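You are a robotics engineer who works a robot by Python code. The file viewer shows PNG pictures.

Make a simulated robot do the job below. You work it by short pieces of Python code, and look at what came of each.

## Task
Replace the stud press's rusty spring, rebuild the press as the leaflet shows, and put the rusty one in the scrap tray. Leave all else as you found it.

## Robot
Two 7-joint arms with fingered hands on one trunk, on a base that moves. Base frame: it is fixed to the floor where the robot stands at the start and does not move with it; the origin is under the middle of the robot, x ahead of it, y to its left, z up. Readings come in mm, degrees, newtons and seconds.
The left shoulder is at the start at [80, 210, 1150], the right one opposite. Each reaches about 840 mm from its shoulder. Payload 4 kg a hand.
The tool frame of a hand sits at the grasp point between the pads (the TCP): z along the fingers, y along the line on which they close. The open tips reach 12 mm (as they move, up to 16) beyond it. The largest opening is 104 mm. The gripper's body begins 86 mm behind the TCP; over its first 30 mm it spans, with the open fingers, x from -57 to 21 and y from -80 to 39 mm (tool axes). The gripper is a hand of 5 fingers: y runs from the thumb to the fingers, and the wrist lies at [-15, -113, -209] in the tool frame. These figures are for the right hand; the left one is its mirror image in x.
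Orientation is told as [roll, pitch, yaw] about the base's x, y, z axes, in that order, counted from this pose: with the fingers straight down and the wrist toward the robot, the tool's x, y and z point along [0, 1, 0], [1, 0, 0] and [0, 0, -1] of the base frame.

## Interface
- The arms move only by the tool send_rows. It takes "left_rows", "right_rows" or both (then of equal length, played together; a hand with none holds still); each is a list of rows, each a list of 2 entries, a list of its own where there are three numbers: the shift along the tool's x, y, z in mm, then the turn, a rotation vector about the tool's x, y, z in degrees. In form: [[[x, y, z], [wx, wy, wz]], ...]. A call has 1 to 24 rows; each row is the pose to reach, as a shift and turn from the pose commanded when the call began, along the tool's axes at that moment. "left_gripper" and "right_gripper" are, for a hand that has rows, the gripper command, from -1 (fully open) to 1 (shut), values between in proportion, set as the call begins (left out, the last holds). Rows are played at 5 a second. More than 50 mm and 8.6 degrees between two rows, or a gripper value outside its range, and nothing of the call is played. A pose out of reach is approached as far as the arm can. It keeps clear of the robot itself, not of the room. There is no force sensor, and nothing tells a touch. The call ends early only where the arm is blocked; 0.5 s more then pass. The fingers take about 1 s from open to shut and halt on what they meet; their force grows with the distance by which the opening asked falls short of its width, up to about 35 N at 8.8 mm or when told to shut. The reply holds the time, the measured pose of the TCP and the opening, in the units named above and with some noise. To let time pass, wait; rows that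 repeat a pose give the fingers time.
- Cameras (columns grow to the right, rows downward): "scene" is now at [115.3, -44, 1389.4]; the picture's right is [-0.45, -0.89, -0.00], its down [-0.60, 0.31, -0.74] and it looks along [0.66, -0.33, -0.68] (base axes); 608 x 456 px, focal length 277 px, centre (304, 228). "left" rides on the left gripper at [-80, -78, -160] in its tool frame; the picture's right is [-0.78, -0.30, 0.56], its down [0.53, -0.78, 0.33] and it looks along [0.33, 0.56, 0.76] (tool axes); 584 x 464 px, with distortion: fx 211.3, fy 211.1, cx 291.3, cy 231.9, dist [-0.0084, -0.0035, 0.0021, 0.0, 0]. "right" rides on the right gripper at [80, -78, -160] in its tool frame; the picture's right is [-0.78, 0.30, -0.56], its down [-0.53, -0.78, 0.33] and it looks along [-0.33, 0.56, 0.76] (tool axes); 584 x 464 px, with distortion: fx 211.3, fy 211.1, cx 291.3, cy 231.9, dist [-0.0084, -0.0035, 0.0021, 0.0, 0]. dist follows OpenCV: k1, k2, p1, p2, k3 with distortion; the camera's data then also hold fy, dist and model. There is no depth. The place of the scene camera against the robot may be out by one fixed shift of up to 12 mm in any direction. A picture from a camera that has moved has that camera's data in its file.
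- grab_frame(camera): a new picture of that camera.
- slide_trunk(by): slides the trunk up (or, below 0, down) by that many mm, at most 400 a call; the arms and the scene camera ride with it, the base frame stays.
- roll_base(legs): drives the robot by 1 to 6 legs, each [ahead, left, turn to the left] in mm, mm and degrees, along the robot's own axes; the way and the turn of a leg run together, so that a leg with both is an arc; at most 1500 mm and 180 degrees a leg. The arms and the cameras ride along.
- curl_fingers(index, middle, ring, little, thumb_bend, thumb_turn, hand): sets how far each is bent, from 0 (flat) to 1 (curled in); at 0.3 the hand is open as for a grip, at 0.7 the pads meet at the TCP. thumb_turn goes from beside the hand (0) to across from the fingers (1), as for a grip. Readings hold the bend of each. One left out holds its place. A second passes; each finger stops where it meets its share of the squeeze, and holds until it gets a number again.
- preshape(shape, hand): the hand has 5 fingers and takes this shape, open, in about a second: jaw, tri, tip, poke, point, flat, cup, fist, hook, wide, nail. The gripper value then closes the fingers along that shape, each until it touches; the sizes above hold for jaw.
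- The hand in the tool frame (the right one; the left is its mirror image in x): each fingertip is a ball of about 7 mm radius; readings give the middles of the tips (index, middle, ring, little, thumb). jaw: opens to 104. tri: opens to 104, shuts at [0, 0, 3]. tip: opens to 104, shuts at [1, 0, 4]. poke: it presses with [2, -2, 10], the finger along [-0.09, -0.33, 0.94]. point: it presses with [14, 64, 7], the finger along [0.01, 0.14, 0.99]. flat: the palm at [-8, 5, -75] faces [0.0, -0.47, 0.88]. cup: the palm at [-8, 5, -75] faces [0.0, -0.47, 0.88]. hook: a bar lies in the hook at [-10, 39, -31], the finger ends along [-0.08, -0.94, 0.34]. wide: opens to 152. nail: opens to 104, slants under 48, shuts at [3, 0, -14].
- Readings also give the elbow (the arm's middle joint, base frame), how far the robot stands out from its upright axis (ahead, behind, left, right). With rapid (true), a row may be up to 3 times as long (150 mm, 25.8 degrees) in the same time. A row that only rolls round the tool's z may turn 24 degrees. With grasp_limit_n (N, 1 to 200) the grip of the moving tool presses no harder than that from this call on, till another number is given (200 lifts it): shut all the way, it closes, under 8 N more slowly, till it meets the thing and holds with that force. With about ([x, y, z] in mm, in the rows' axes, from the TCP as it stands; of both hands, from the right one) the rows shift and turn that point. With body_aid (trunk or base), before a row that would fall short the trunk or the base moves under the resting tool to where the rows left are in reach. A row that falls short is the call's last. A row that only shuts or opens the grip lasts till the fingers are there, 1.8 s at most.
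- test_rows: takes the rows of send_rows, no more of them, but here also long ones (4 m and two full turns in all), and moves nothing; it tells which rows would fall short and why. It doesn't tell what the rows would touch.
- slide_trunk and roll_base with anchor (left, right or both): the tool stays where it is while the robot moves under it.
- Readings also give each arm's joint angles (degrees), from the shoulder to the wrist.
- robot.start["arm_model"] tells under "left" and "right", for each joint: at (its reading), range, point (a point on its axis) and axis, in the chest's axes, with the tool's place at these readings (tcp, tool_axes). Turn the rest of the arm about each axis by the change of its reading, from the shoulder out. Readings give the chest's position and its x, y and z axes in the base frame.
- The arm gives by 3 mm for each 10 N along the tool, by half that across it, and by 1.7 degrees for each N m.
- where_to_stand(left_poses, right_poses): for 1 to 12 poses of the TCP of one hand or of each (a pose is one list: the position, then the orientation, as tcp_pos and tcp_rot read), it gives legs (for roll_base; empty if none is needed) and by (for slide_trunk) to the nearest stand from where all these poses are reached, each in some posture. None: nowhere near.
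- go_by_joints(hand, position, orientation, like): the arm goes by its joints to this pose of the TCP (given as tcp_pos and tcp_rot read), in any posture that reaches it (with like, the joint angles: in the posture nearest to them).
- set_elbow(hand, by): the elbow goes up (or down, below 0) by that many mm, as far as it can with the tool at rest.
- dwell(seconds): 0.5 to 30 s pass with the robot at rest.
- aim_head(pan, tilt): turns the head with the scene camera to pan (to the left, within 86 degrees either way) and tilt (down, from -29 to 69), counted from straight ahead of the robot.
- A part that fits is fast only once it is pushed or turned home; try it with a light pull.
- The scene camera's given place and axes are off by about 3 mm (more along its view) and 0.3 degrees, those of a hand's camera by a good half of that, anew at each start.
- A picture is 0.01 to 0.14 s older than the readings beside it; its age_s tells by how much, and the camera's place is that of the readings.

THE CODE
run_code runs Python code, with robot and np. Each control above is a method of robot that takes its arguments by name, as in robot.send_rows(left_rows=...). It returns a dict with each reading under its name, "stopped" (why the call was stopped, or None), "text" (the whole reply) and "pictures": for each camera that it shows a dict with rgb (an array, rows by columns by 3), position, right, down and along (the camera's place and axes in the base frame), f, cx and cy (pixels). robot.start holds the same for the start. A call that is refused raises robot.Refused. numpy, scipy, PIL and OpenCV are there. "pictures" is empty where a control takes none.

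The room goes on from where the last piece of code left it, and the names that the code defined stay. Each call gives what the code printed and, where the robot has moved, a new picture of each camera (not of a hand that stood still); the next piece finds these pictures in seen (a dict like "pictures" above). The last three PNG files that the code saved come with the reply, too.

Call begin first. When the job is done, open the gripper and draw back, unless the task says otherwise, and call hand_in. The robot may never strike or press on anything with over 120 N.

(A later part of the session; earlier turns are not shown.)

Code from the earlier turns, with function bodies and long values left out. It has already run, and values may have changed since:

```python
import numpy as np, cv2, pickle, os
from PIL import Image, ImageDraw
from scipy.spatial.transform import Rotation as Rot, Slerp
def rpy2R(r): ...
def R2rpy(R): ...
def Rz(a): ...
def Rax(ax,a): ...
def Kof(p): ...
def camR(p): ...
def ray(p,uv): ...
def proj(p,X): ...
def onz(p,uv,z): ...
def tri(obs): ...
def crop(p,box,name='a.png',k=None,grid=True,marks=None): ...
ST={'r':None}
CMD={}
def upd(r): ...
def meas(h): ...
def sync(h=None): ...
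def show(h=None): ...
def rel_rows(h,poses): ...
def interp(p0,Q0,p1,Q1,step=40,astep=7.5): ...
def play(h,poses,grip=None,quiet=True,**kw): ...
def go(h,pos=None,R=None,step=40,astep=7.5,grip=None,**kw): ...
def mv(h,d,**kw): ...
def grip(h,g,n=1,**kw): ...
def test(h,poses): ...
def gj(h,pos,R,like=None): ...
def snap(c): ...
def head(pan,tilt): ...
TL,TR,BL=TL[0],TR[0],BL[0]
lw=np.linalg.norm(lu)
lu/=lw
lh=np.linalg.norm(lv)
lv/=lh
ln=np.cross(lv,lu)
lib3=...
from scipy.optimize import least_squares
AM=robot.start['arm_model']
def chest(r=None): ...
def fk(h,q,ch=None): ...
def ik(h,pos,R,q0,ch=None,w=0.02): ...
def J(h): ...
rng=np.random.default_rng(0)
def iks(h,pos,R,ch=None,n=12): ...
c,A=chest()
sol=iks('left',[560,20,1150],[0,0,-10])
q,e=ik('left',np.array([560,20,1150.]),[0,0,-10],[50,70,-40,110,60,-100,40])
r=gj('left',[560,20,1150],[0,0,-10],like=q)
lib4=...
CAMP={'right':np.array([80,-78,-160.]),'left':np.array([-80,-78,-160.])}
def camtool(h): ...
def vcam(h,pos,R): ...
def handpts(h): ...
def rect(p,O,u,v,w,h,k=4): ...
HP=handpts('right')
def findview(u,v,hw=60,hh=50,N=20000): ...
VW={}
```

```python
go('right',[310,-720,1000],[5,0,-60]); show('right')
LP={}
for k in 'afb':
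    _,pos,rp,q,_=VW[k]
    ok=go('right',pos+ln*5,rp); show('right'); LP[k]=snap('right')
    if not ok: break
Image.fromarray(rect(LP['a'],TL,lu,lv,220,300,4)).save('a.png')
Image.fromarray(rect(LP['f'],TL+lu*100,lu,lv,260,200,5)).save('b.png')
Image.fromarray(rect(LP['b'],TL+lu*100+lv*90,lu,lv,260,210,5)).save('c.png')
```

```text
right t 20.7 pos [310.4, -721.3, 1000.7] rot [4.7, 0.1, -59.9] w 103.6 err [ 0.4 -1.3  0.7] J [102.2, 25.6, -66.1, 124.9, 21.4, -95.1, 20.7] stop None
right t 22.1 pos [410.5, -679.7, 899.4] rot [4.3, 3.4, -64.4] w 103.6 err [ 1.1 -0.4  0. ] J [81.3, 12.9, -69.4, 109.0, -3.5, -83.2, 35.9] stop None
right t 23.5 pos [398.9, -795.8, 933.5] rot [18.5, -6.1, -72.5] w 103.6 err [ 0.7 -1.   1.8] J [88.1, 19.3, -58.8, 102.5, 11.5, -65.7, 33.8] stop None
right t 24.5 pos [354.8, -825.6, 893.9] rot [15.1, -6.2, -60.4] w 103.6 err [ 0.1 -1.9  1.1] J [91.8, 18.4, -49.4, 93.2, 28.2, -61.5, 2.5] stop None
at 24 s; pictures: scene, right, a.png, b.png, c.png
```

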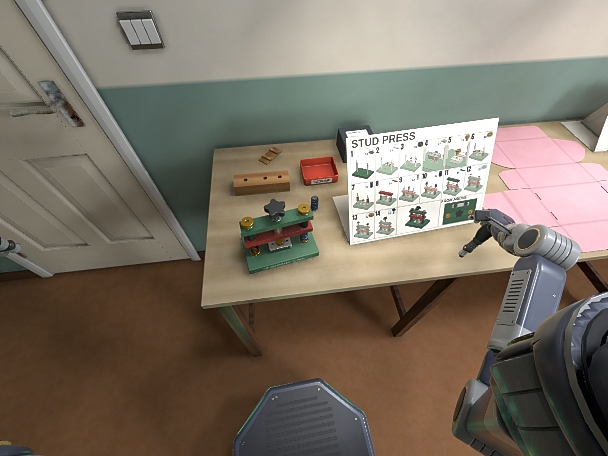

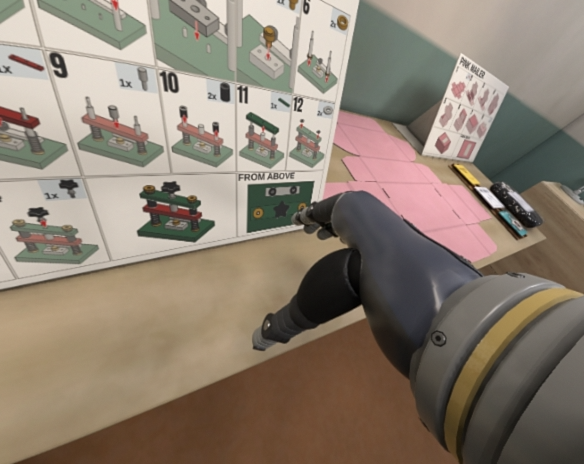

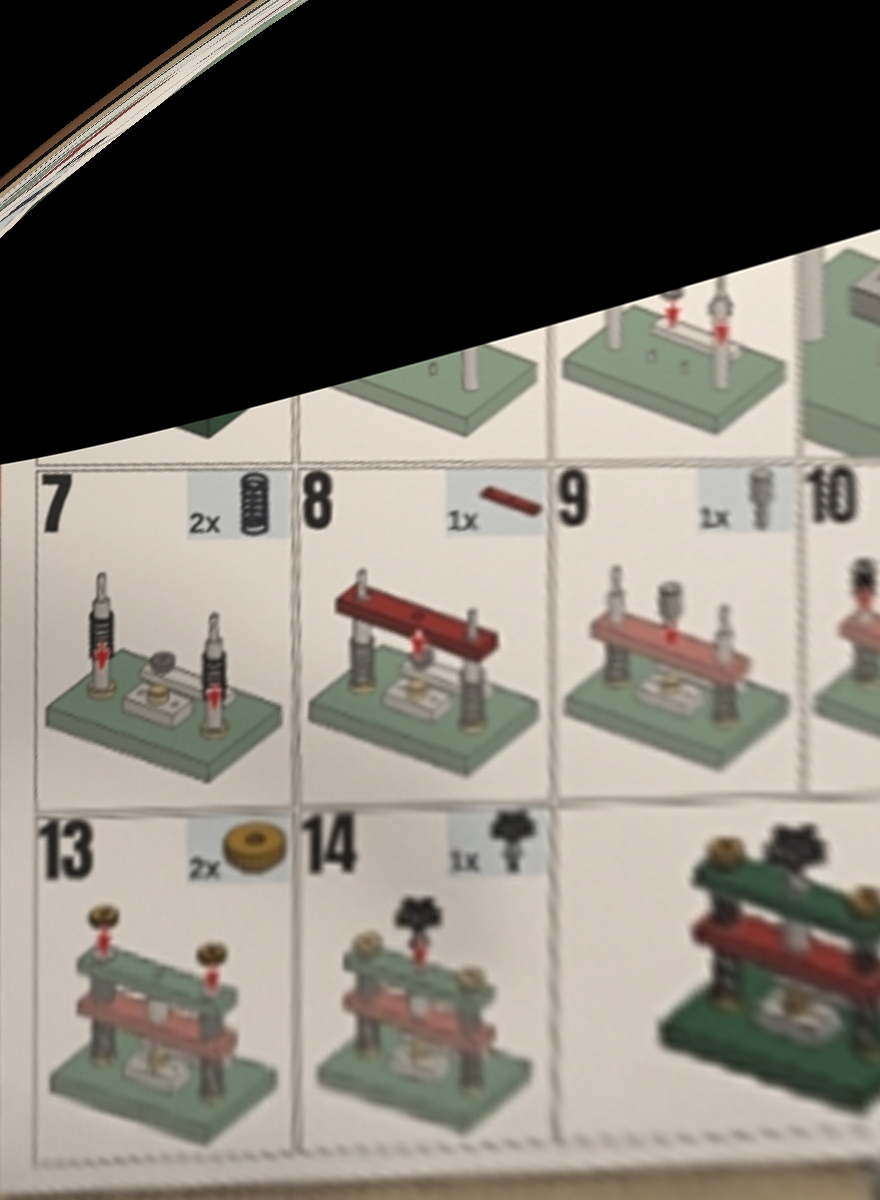

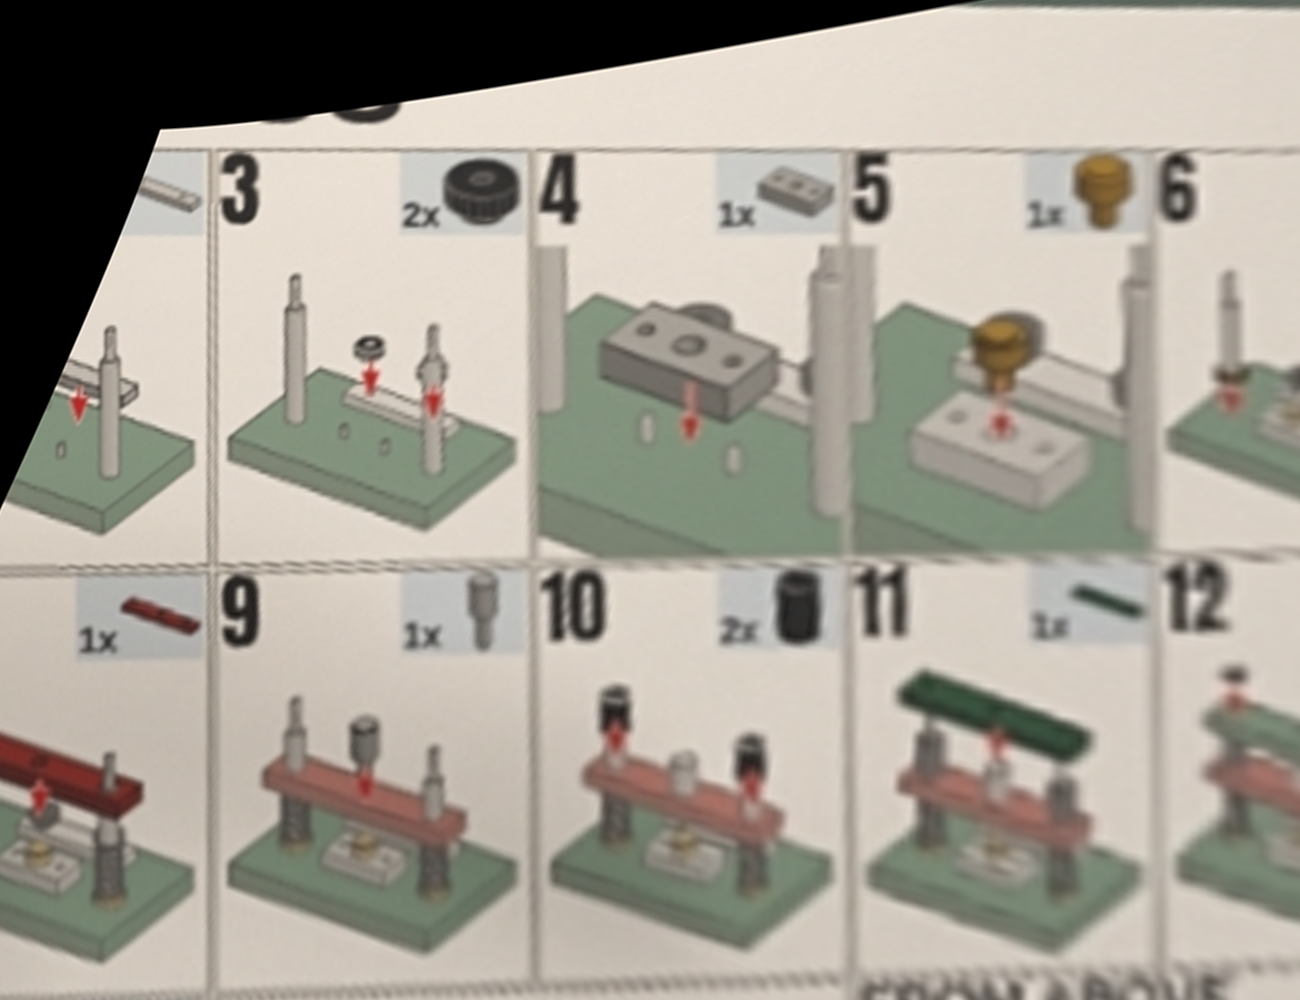

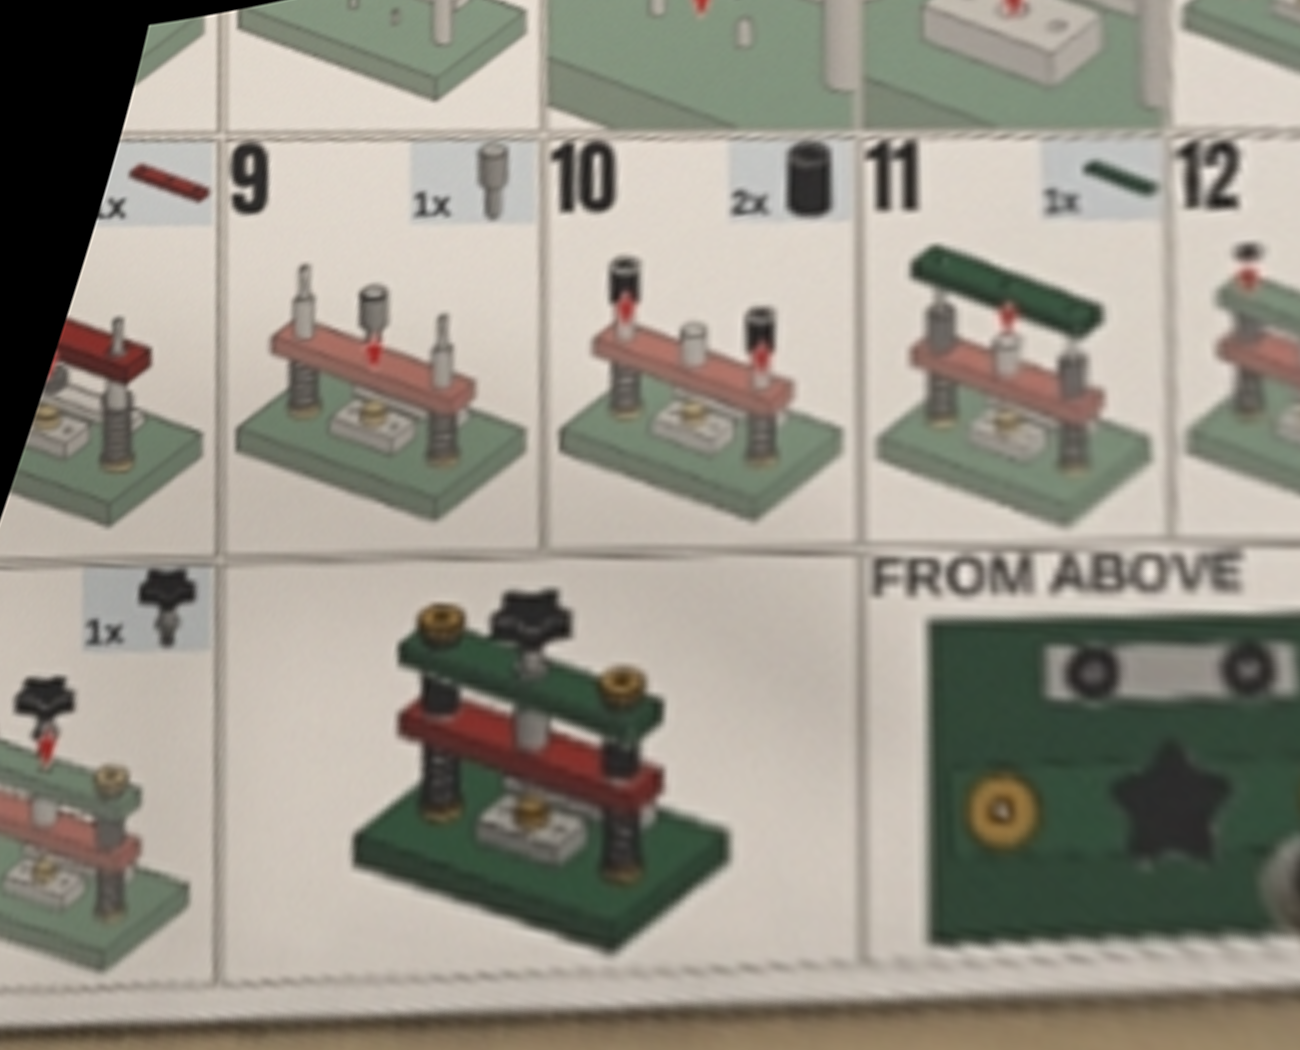

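```python
for k in 'c':
    _,pos,rp,q,_=VW[k]
    ok=go('right',pos+ln*5,rp); show('right'); LP[k]=snap('right')
mv('right',-lv*80); LP['g']=snap('right')
Image.fromarray(rect(LP['c'],TL+lu*220+lv*100,lu,lv,190,200,5)).save('a.png')
Image.fromarray(rect(LP['g'],TL+lu*220+lv*10,lu,lv,190,200,5)).save('b.png')
go('right',[290,-760,1020],[0,0,-50]); show('right')
```

```text
right t 25.8 pos [301.9, -934.7, 883.9] rot [15.7, -5.1, -55.7] w 103.6 err [-1.8  0.3  2.2] J [87.6, 38.3, -42.0, 64.9, 51.2, -58.1, -16.9] stop None
right t 28.5 pos [291.8, -762.4, 1021.3] rot [-0.1, -0.3, -50.2] w 103.6 err [ 1.8 -2.4  1.3] J [91.6, 29.0, -46.1, 118.8, 28.2, -98.4, 2.1] stop None
at 28 s; pictures: scene, right, a.png, b.png
```

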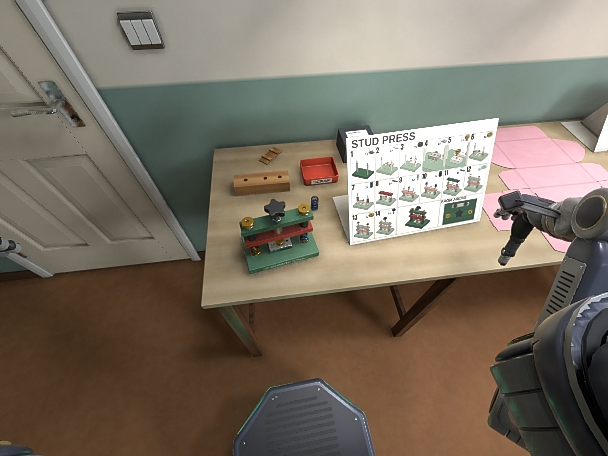

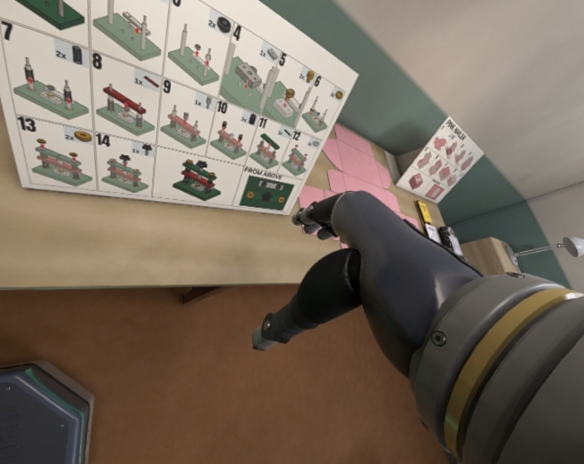

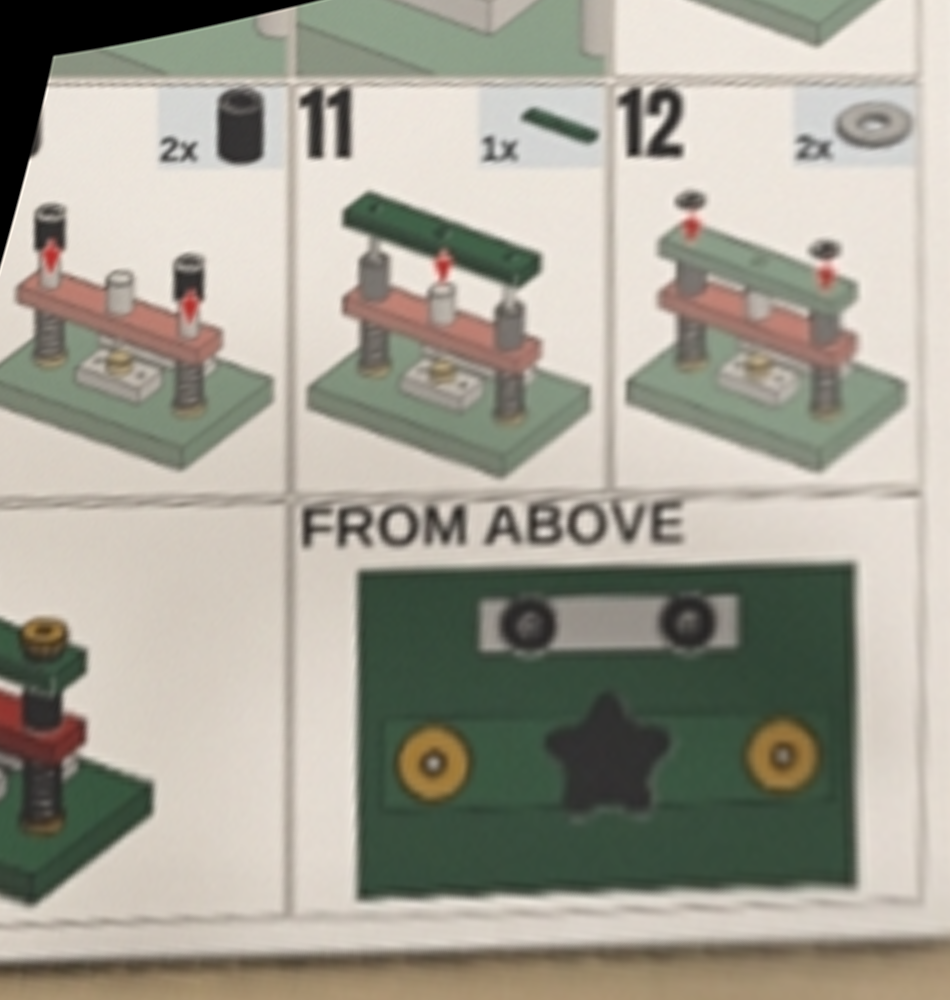

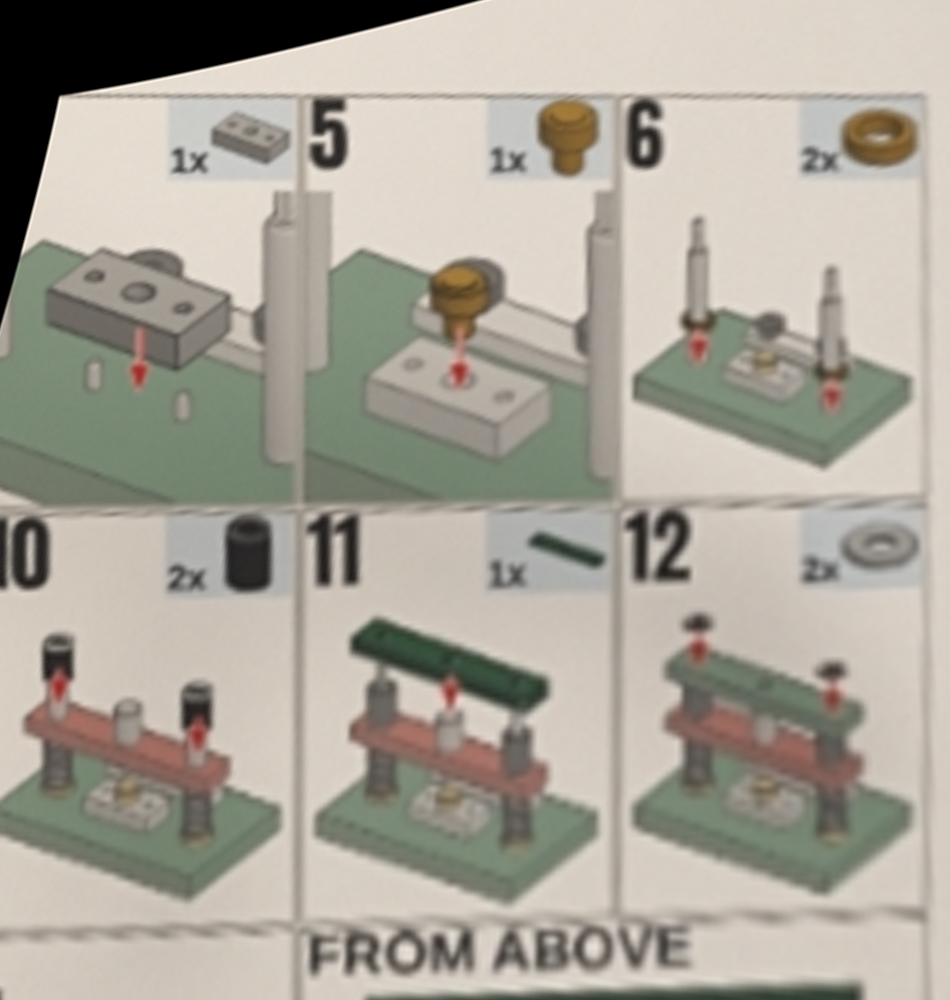

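```python
PC=np.array([608,-398,0.]); PY=-18.4
def PF(u,v,z): return PC+Rz(PY)@np.array([u,v,0.])+[0,0,z]
def toPF(X): return (np.array(X,float)-PC)@Rz(PY)
def dense(h):
    P=[]
    def box(a,b,s=22):
        g=[np.linspace(a[i],b[i],int(np.ceil((b[i]-a[i])/s))+1) for i in range(3)]
        P.append(np.array(np.meshgrid(*g)).reshape(3,-1).T)
    box([-58,-68,-86],[24,74,11]); box([-60,-90,-130],[30,45,-86]); box([-65,-165,-260],[35,-50,-130]); box([55,-105,-195],[110,-50,-140])
    P=np.vstack(P)
    if h=='left': P[:,0]*=-1
    return P
DP={h:dense(h) for h in('left','right')}
def boxd(Q,a,b): return np.linalg.norm(np.maximum(0,np.maximum(np.array(a)-Q,Q-np.array(b))),axis=1).min()
def leafd(W): return boxd((W-TL)@np.array([lu,lv,ln]).T,[0,0,-3],[lw,lh,3])
def clear(h,pos,R):
    W=pos+DP[h]@R.T; Q=toPF(W)
    return min(W[:,2].min()-800,boxd(Q,[-70,-100,800],[70,100,850]),boxd(Q,[-35,-95,800],[35,95,1005]),leafd(W),boxd(Q,[90,-330,800],[420,100,865]))
def findview2(h,T,dirv,hw=35,N=6000,yr=(-110,40),spread=0.25):
    dirv=np.array(dirv,float);dirv/=np.linalg.norm(dirv); CT=camtool(h); res=[]
    cs=T+np.array([[a,b,c] for a in(-hw,hw) for b in(-hw,hw) for c in(-hw,hw)])
    for i in range(N):
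        rp=[rng.uniform(-25,25),rng.uniform(-30,20),rng.uniform(*yr)]; R=rpy2R(rp)
        d=dirv+rng.normal(size=3)*spread*0.5; d/=np.linalg.norm(d); D=rng.uniform(110,260); C=T+d*D; pos=C-R@CAMP[h]
        Y=(cs-C)@(R@CT)
        if Y[:,2].min()<20: continue
        uv=Y[:,:2]/Y[:,2:]*211+[291,232]
        if uv.min()<5 or uv[:,1].max()>455 or uv[:,0].max()>575: continue
        if h=='left' and ((uv[:,0]<335)&(uv[:,1]>185)).any(): continue
        if h=='right' and ((uv[:,0]>245)&(uv[:,1]>185)).any(): continue
        res.append((D,pos,rp))
    res.sort(key=lambda t:t[0]); n=0
    for D,pos,rp in res:
        if clear(h,pos,rpy2R(rp))<35: continue
        q,e=ik(h,pos,rp,J(h)); n+=1
        if e<1: return round(D),pos,np.array(rp),q,fk(h,q)[2][3]
        if n>25: break
RP=Rz(PY)
V2={}
V2['frontL']=findview2('left',PF(0,60,915),RP@[-1,0,0.45],hw=45)
V2['front']=findview2('left',PF(0,-20,925),RP@[-1,0,0.6],hw=55)
V2['left']=findview2('left',PF(0,60,925),RP@[-0.2,1,0.5],hw=45)
V2['top']=findview2('left',PF(0,0,970),RP@[0,0,1],hw=55)
V2['topL']=findview2('left',PF(0,60,970),RP@[-0.3,0.3,1],hw=35)
for k,v in V2.items(): print(k,v)
```

```text
frontL (189, array([ 585.7, -222.9,  890.6]), array([  2.6, -29.5,   7.4]), array([  37.5,   41. , -119.7,  101.2,  -26.4, -106.2,  106.2]), array([ 462.7,   44.9, 1052.3]))
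front (238, array([ 481.3, -332. ,  902.5]), array([-21.8,  -2.5,  35.9]), array([   1.6,   21.6,  -75.1,   99.9,  -24.6, -114. ,  125.2]), array([378.9, -47.9, 991.4]))
left (200, array([ 687.1, -237.7,  886.2]), array([-22.6,  -2.1, -37.9]), array([ 55.8,  39.2, -72.4,  80.3,  61.5, -55.4,  -2.9]), array([ 411.9,   90.9, 1035.6]))
top (242, array([ 694.8, -441. , 1048.7]), array([  3. ,   5.5, -70.9]), array([  7. ,  76.9, -65.7,  56.7,  66.2, -70.6,  -7.6]), array([ 559.2,  -80.9, 1196.4]))
topL (142, array([ 747.9, -319. ,  964.3]), array([ 18. ,   8.6, -76.5]), array([ 26. ,  66.9, -75.3,  69.1,  57. , -62.3, -23.1]), array([ 543.1,   14.5, 1149.7]))
at 28 s; pictures: none, as the robot has not moved
```

```python
def pathclear(h,pos,R):
    R=rpy2R(R) if np.shape(R)==(3,) else R
    return min(clear(h,p,Q) for p,Q in interp(*CMD[h],np.array(pos,float),R,15,4))
def sgo(h,pos,R,m=25,**kw):
    c=pathclear(h,pos,R)
    if c<m: raise Exception('path clearance %.0f'%c)
    ok=go(h,pos,R,**kw)
    if not ok: raise Exception('stopped')
PV={}
sgo('left',[640,-150,1000],[-10,0,-30]); show('left')
_,pos,rp,q,_=V2['left']; sgo('left',pos,rp); show('left'); PV['left']=snap('left')
sgo('left',pos+[20,20,90],[0,0,-60])
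_,pos,rp,q,_=V2['topL']; sgo('left',pos,rp); show('left'); PV['topL']=snap('left')
for k,n in (('left','a.png'),('topL','b.png')): crop(PV[k],(284,0,584,330),n,k=3)
```

```text
left t 30.4 pos [640.1, -150.5, 1000.9] rot [-10.0, -0.3, -30.1] w 103.7 err [ 0.1 -0.5  0.9] J [73.5, 49.3, -77.3, 112.1, 51.8, -75.3, 19.4] stop None
left t 31.8 pos [687.9, -238.9, 886.8] rot [-22.5, -1.9, -37.9] w 103.7 err [ 0.8 -1.2  0.6] J [57.7, 42.3, -77.4, 81.2, 63.9, -53.0, -0.6] stop None
left t 34.6 pos [745.1, -318.7, 965.1] rot [17.9, 8.9, -76.5] w 103.7 err [-2.8  0.3  0.8] J [27.5, 69.2, -79.1, 70.9, 59.6, -61.1, -21.1] stop None
at 35 s; pictures: scene, left, a.png, b.png
```

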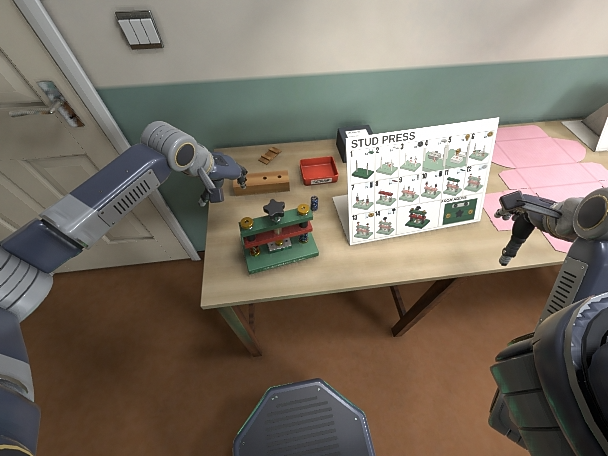

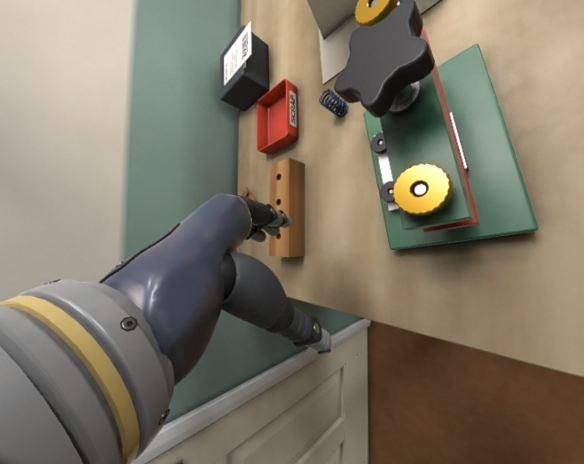

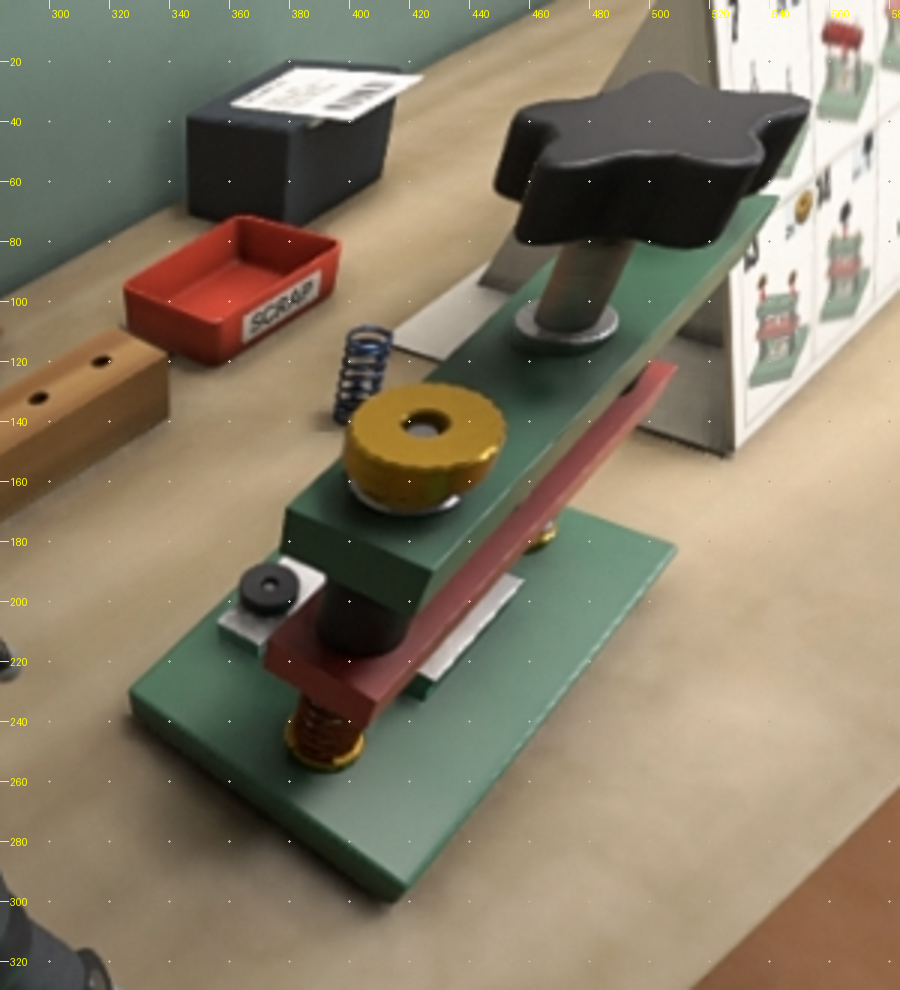

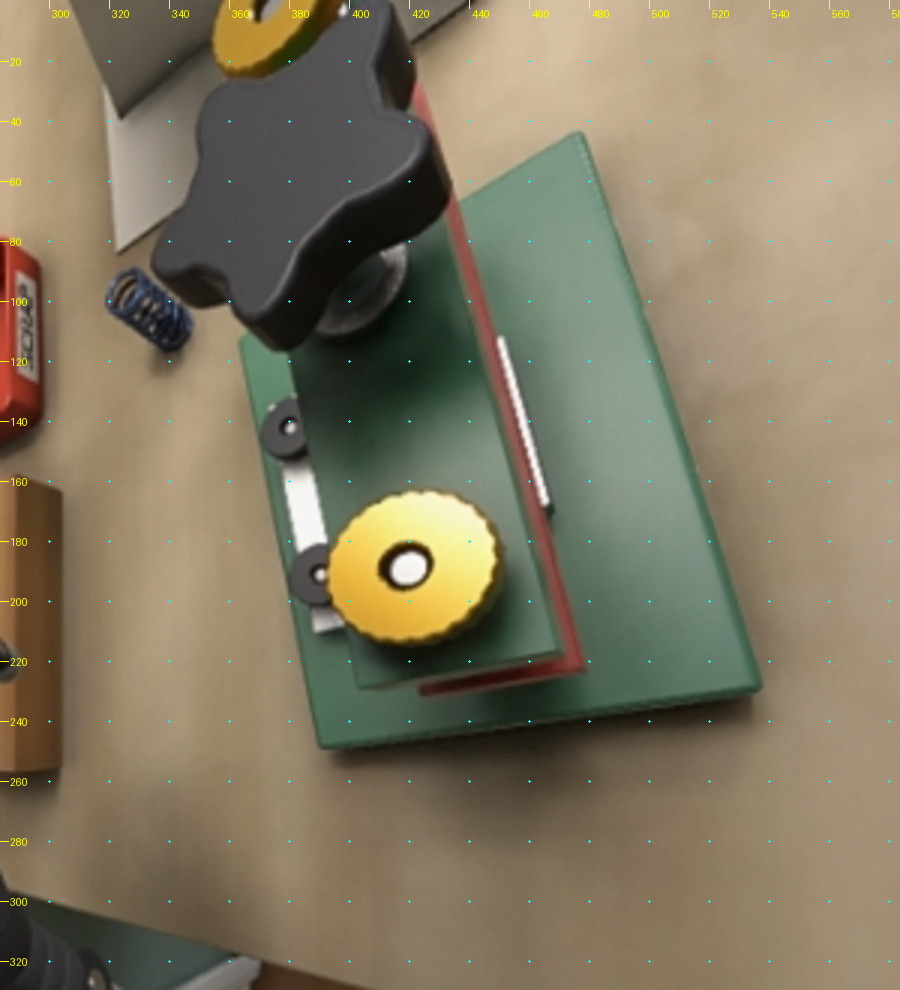

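```python
sgo('left',CMD['left'][0]+[0,0,110],[10,8,-75])
_,pos,rp,q,_=V2['top']; sgo('left',pos+[0,0,10],rp); show('left'); PV['top']=snap('left')
sgo('left',[680,-300,1075],[0,0,-40]); PV['top2']=snap('left')
sgo('left',[620,-200,1000],[0,-15,-10])
_,pos,rp,q,_=V2['frontL']; sgo('left',pos,rp); show('left'); PV['frontL']=snap('left')
for k,n in (('top','a.png'),('top2','b.png'),('frontL','c.png')): crop(PV[k],(284,0,584,330),n,k=3)
```

```text
left t 37.3 pos [694.1, -442.0, 1057.2] rot [3.2, 5.7, -70.9] w 103.7 err [-0.7 -1.  -1.5] J [8.5, 79.9, -69.8, 58.6, 70.1, -69.9, -5.5] stop None
left t 41.7 pos [585.7, -223.4, 890.7] rot [2.6, -29.7, 7.4] w 103.7 err [-0.  -0.5  0.1] J [44.8, 33.8, -119.1, 102.0, -35.6, -102.5, 98.9] stop None
at 42 s; pictures: scene, left, a.png, b.png, c.png
```

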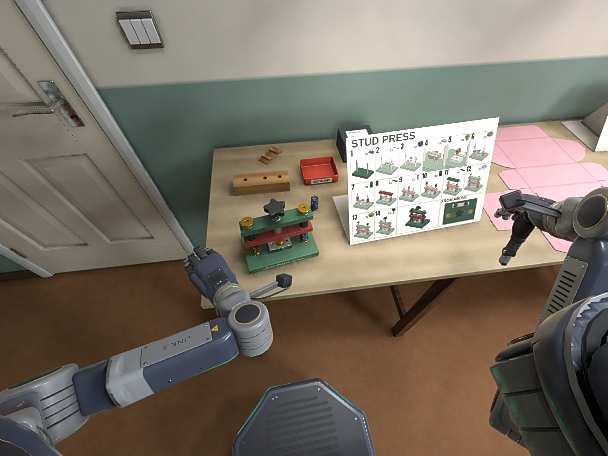

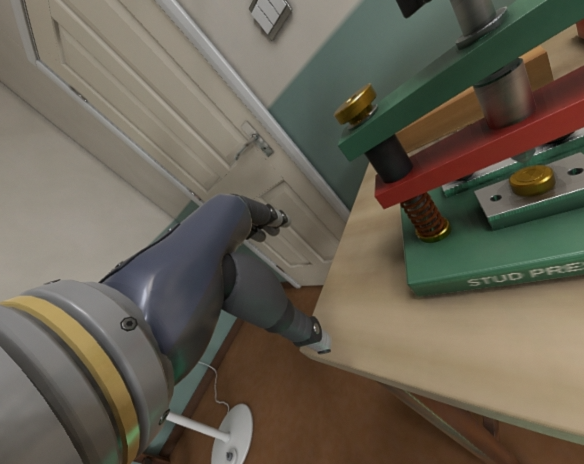

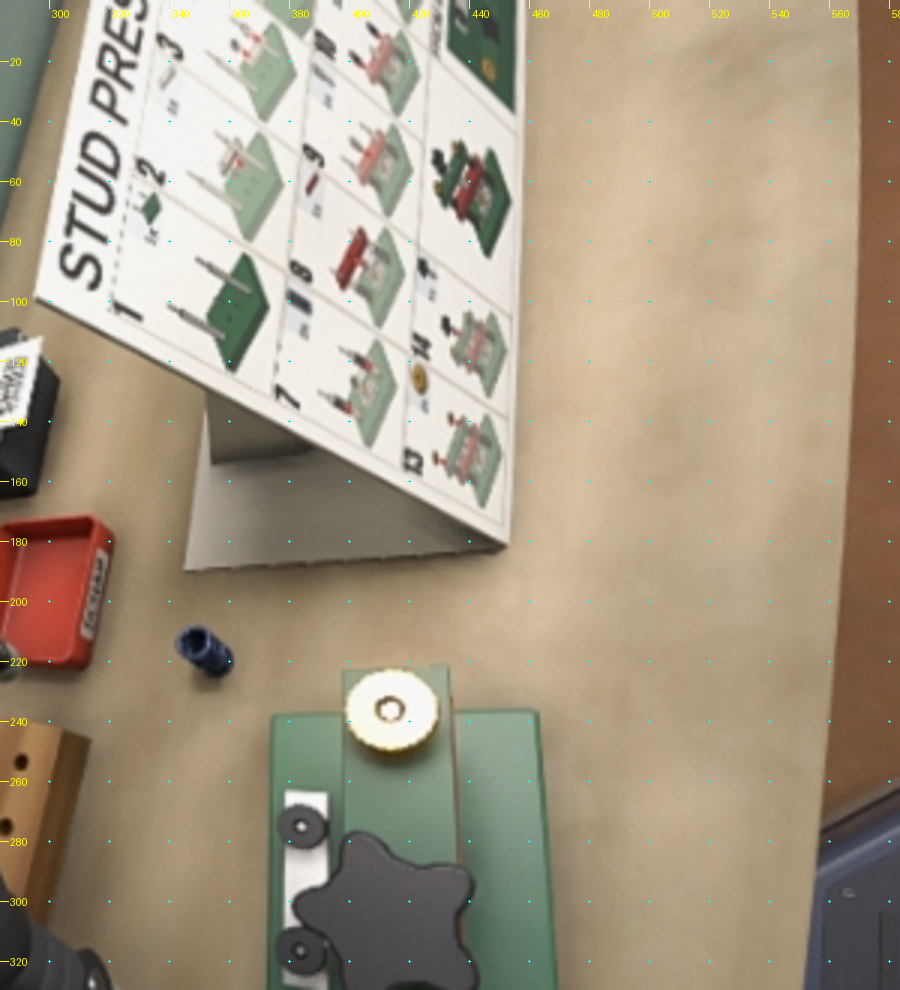

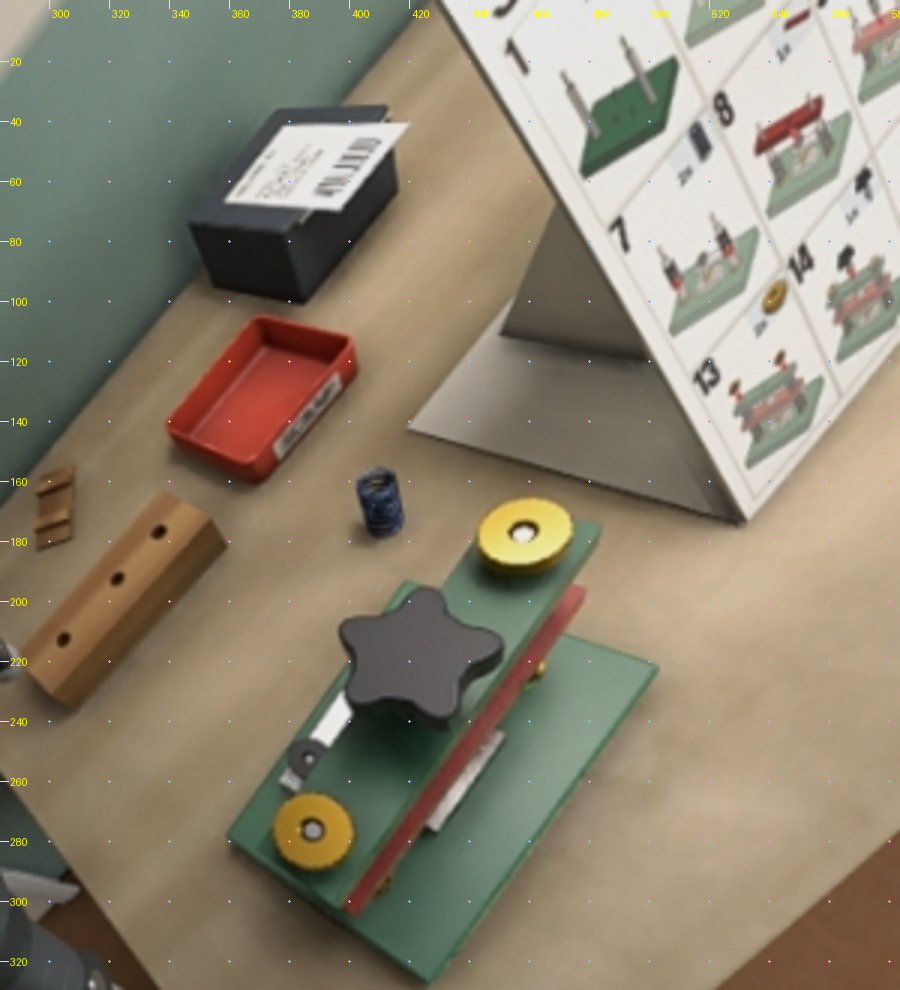

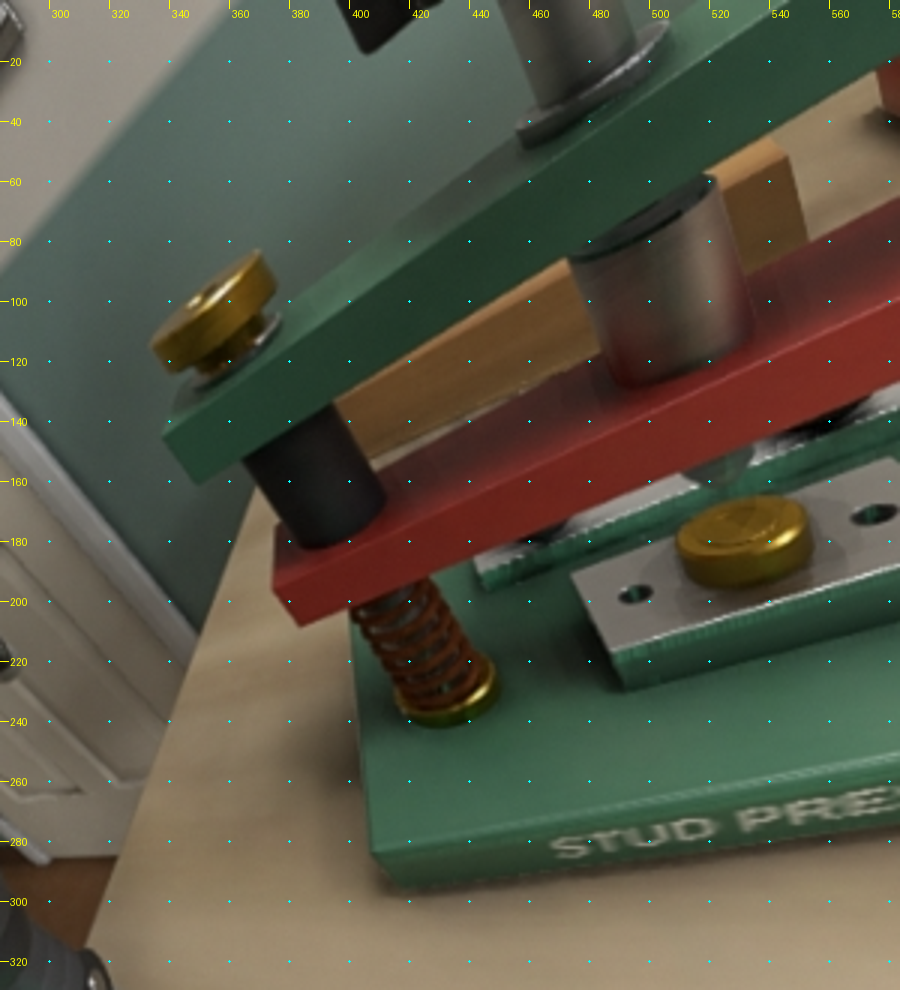

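```python
A=[]
for i in range(8):
    r=robot.grab_frame(camera='left'); p=r['pictures']['left']
    A.append(np.r_[p['position'],p['along']*573,r.get('left_tcp_pos',[0,0,0]),r.get('left_tcp_rot',[0,0,0]),r['t']])
np.set_printoptions(precision=2); print(np.array(A)); print(r.keys())
crop(PV['left'],(320,120,470,305),'a.png',k=6)
crop(PV['top'],(360,210,480,400),'b.png',k=6)
crop(PV['top2'],(350,150,510,335),'c.png',k=6)
```

```text
Traceback (most recent call last):
  File "code16", line 5, in <module>
    A.append(np.r_[p['position'],p['along']*573,r.get('left_tcp_pos',[0,0,0]),r.get('left_tcp_rot',[0,0,0]),r['t']])
                                                                                                            ~^^^^^
KeyError: 't'
at 42 s; pictures: none, as the robot has not moved
```

```python
print(r.keys(), r['text'])
A=[]
for i in range(6):
    r=robot.grab_frame(camera='left'); p=r['pictures']['left']
    A.append(np.r_[p['position'],p['along']*573])
np.set_printoptions(precision=2); print(np.array(A))
for i in range(4):
    r=upd(robot.dwell(seconds=0.5)); print(r['left_tcp_pos'],r['left_tcp_rot'],r['left_joint angles'],r['robot x, y, heading'],list(r['pictures']))
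crop(PV['left'],(320,120,470,305),'a.png',k=6)
crop(PV['top'],(360,210,480,400),'b.png',k=6)
crop(PV['top2'],(350,150,510,335),'c.png',k=6)
```

```text
dict_keys(['stopped', 'text', 'taken', 'pictures']) taken
[[ 451.   -328.3   986.4   457.25  272.06 -212.64]
 [ 451.   -328.3   986.4   457.25  272.06 -212.64]
 [ 451.   -328.3   986.4   457.25  272.06 -212.64]
 [ 451.   -328.3   986.4   457.25  272.06 -212.64]
 [ 451.   -328.3   986.4   457.25  272.06 -212.64]
 [ 451.   -328.3   986.4   457.25  272.06 -212.64]]
[585.7, -223.4, 890.7] [2.5, -29.7, 7.3] [44.8, 33.9, -119.1, 102.1, -35.5, -102.5, 98.9] [125.6, -204.7, -20.1] []
[585.7, -223.4, 890.8] [2.5, -29.7, 7.3] [44.8, 33.9, -119.1, 102.1, -35.5, -102.5, 98.9] [125.6, -204.7, -20.1] []
[585.7, -223.4, 890.7] [2.5, -29.7, 7.3] [44.8, 33.9, -119.1, 102.1, -35.5, -102.5, 98.9] [125.6, -204.7, -20.1] []
[585.6, -223.4, 890.7] [2.5, -29.7, 7.3] [44.8, 33.9, -119.1, 102.1, -35.5, -102.5, 98.9] [125.6, -204.7, -20.1] []
at 44 s; pictures: scene, a.png, b.png, c.png
```

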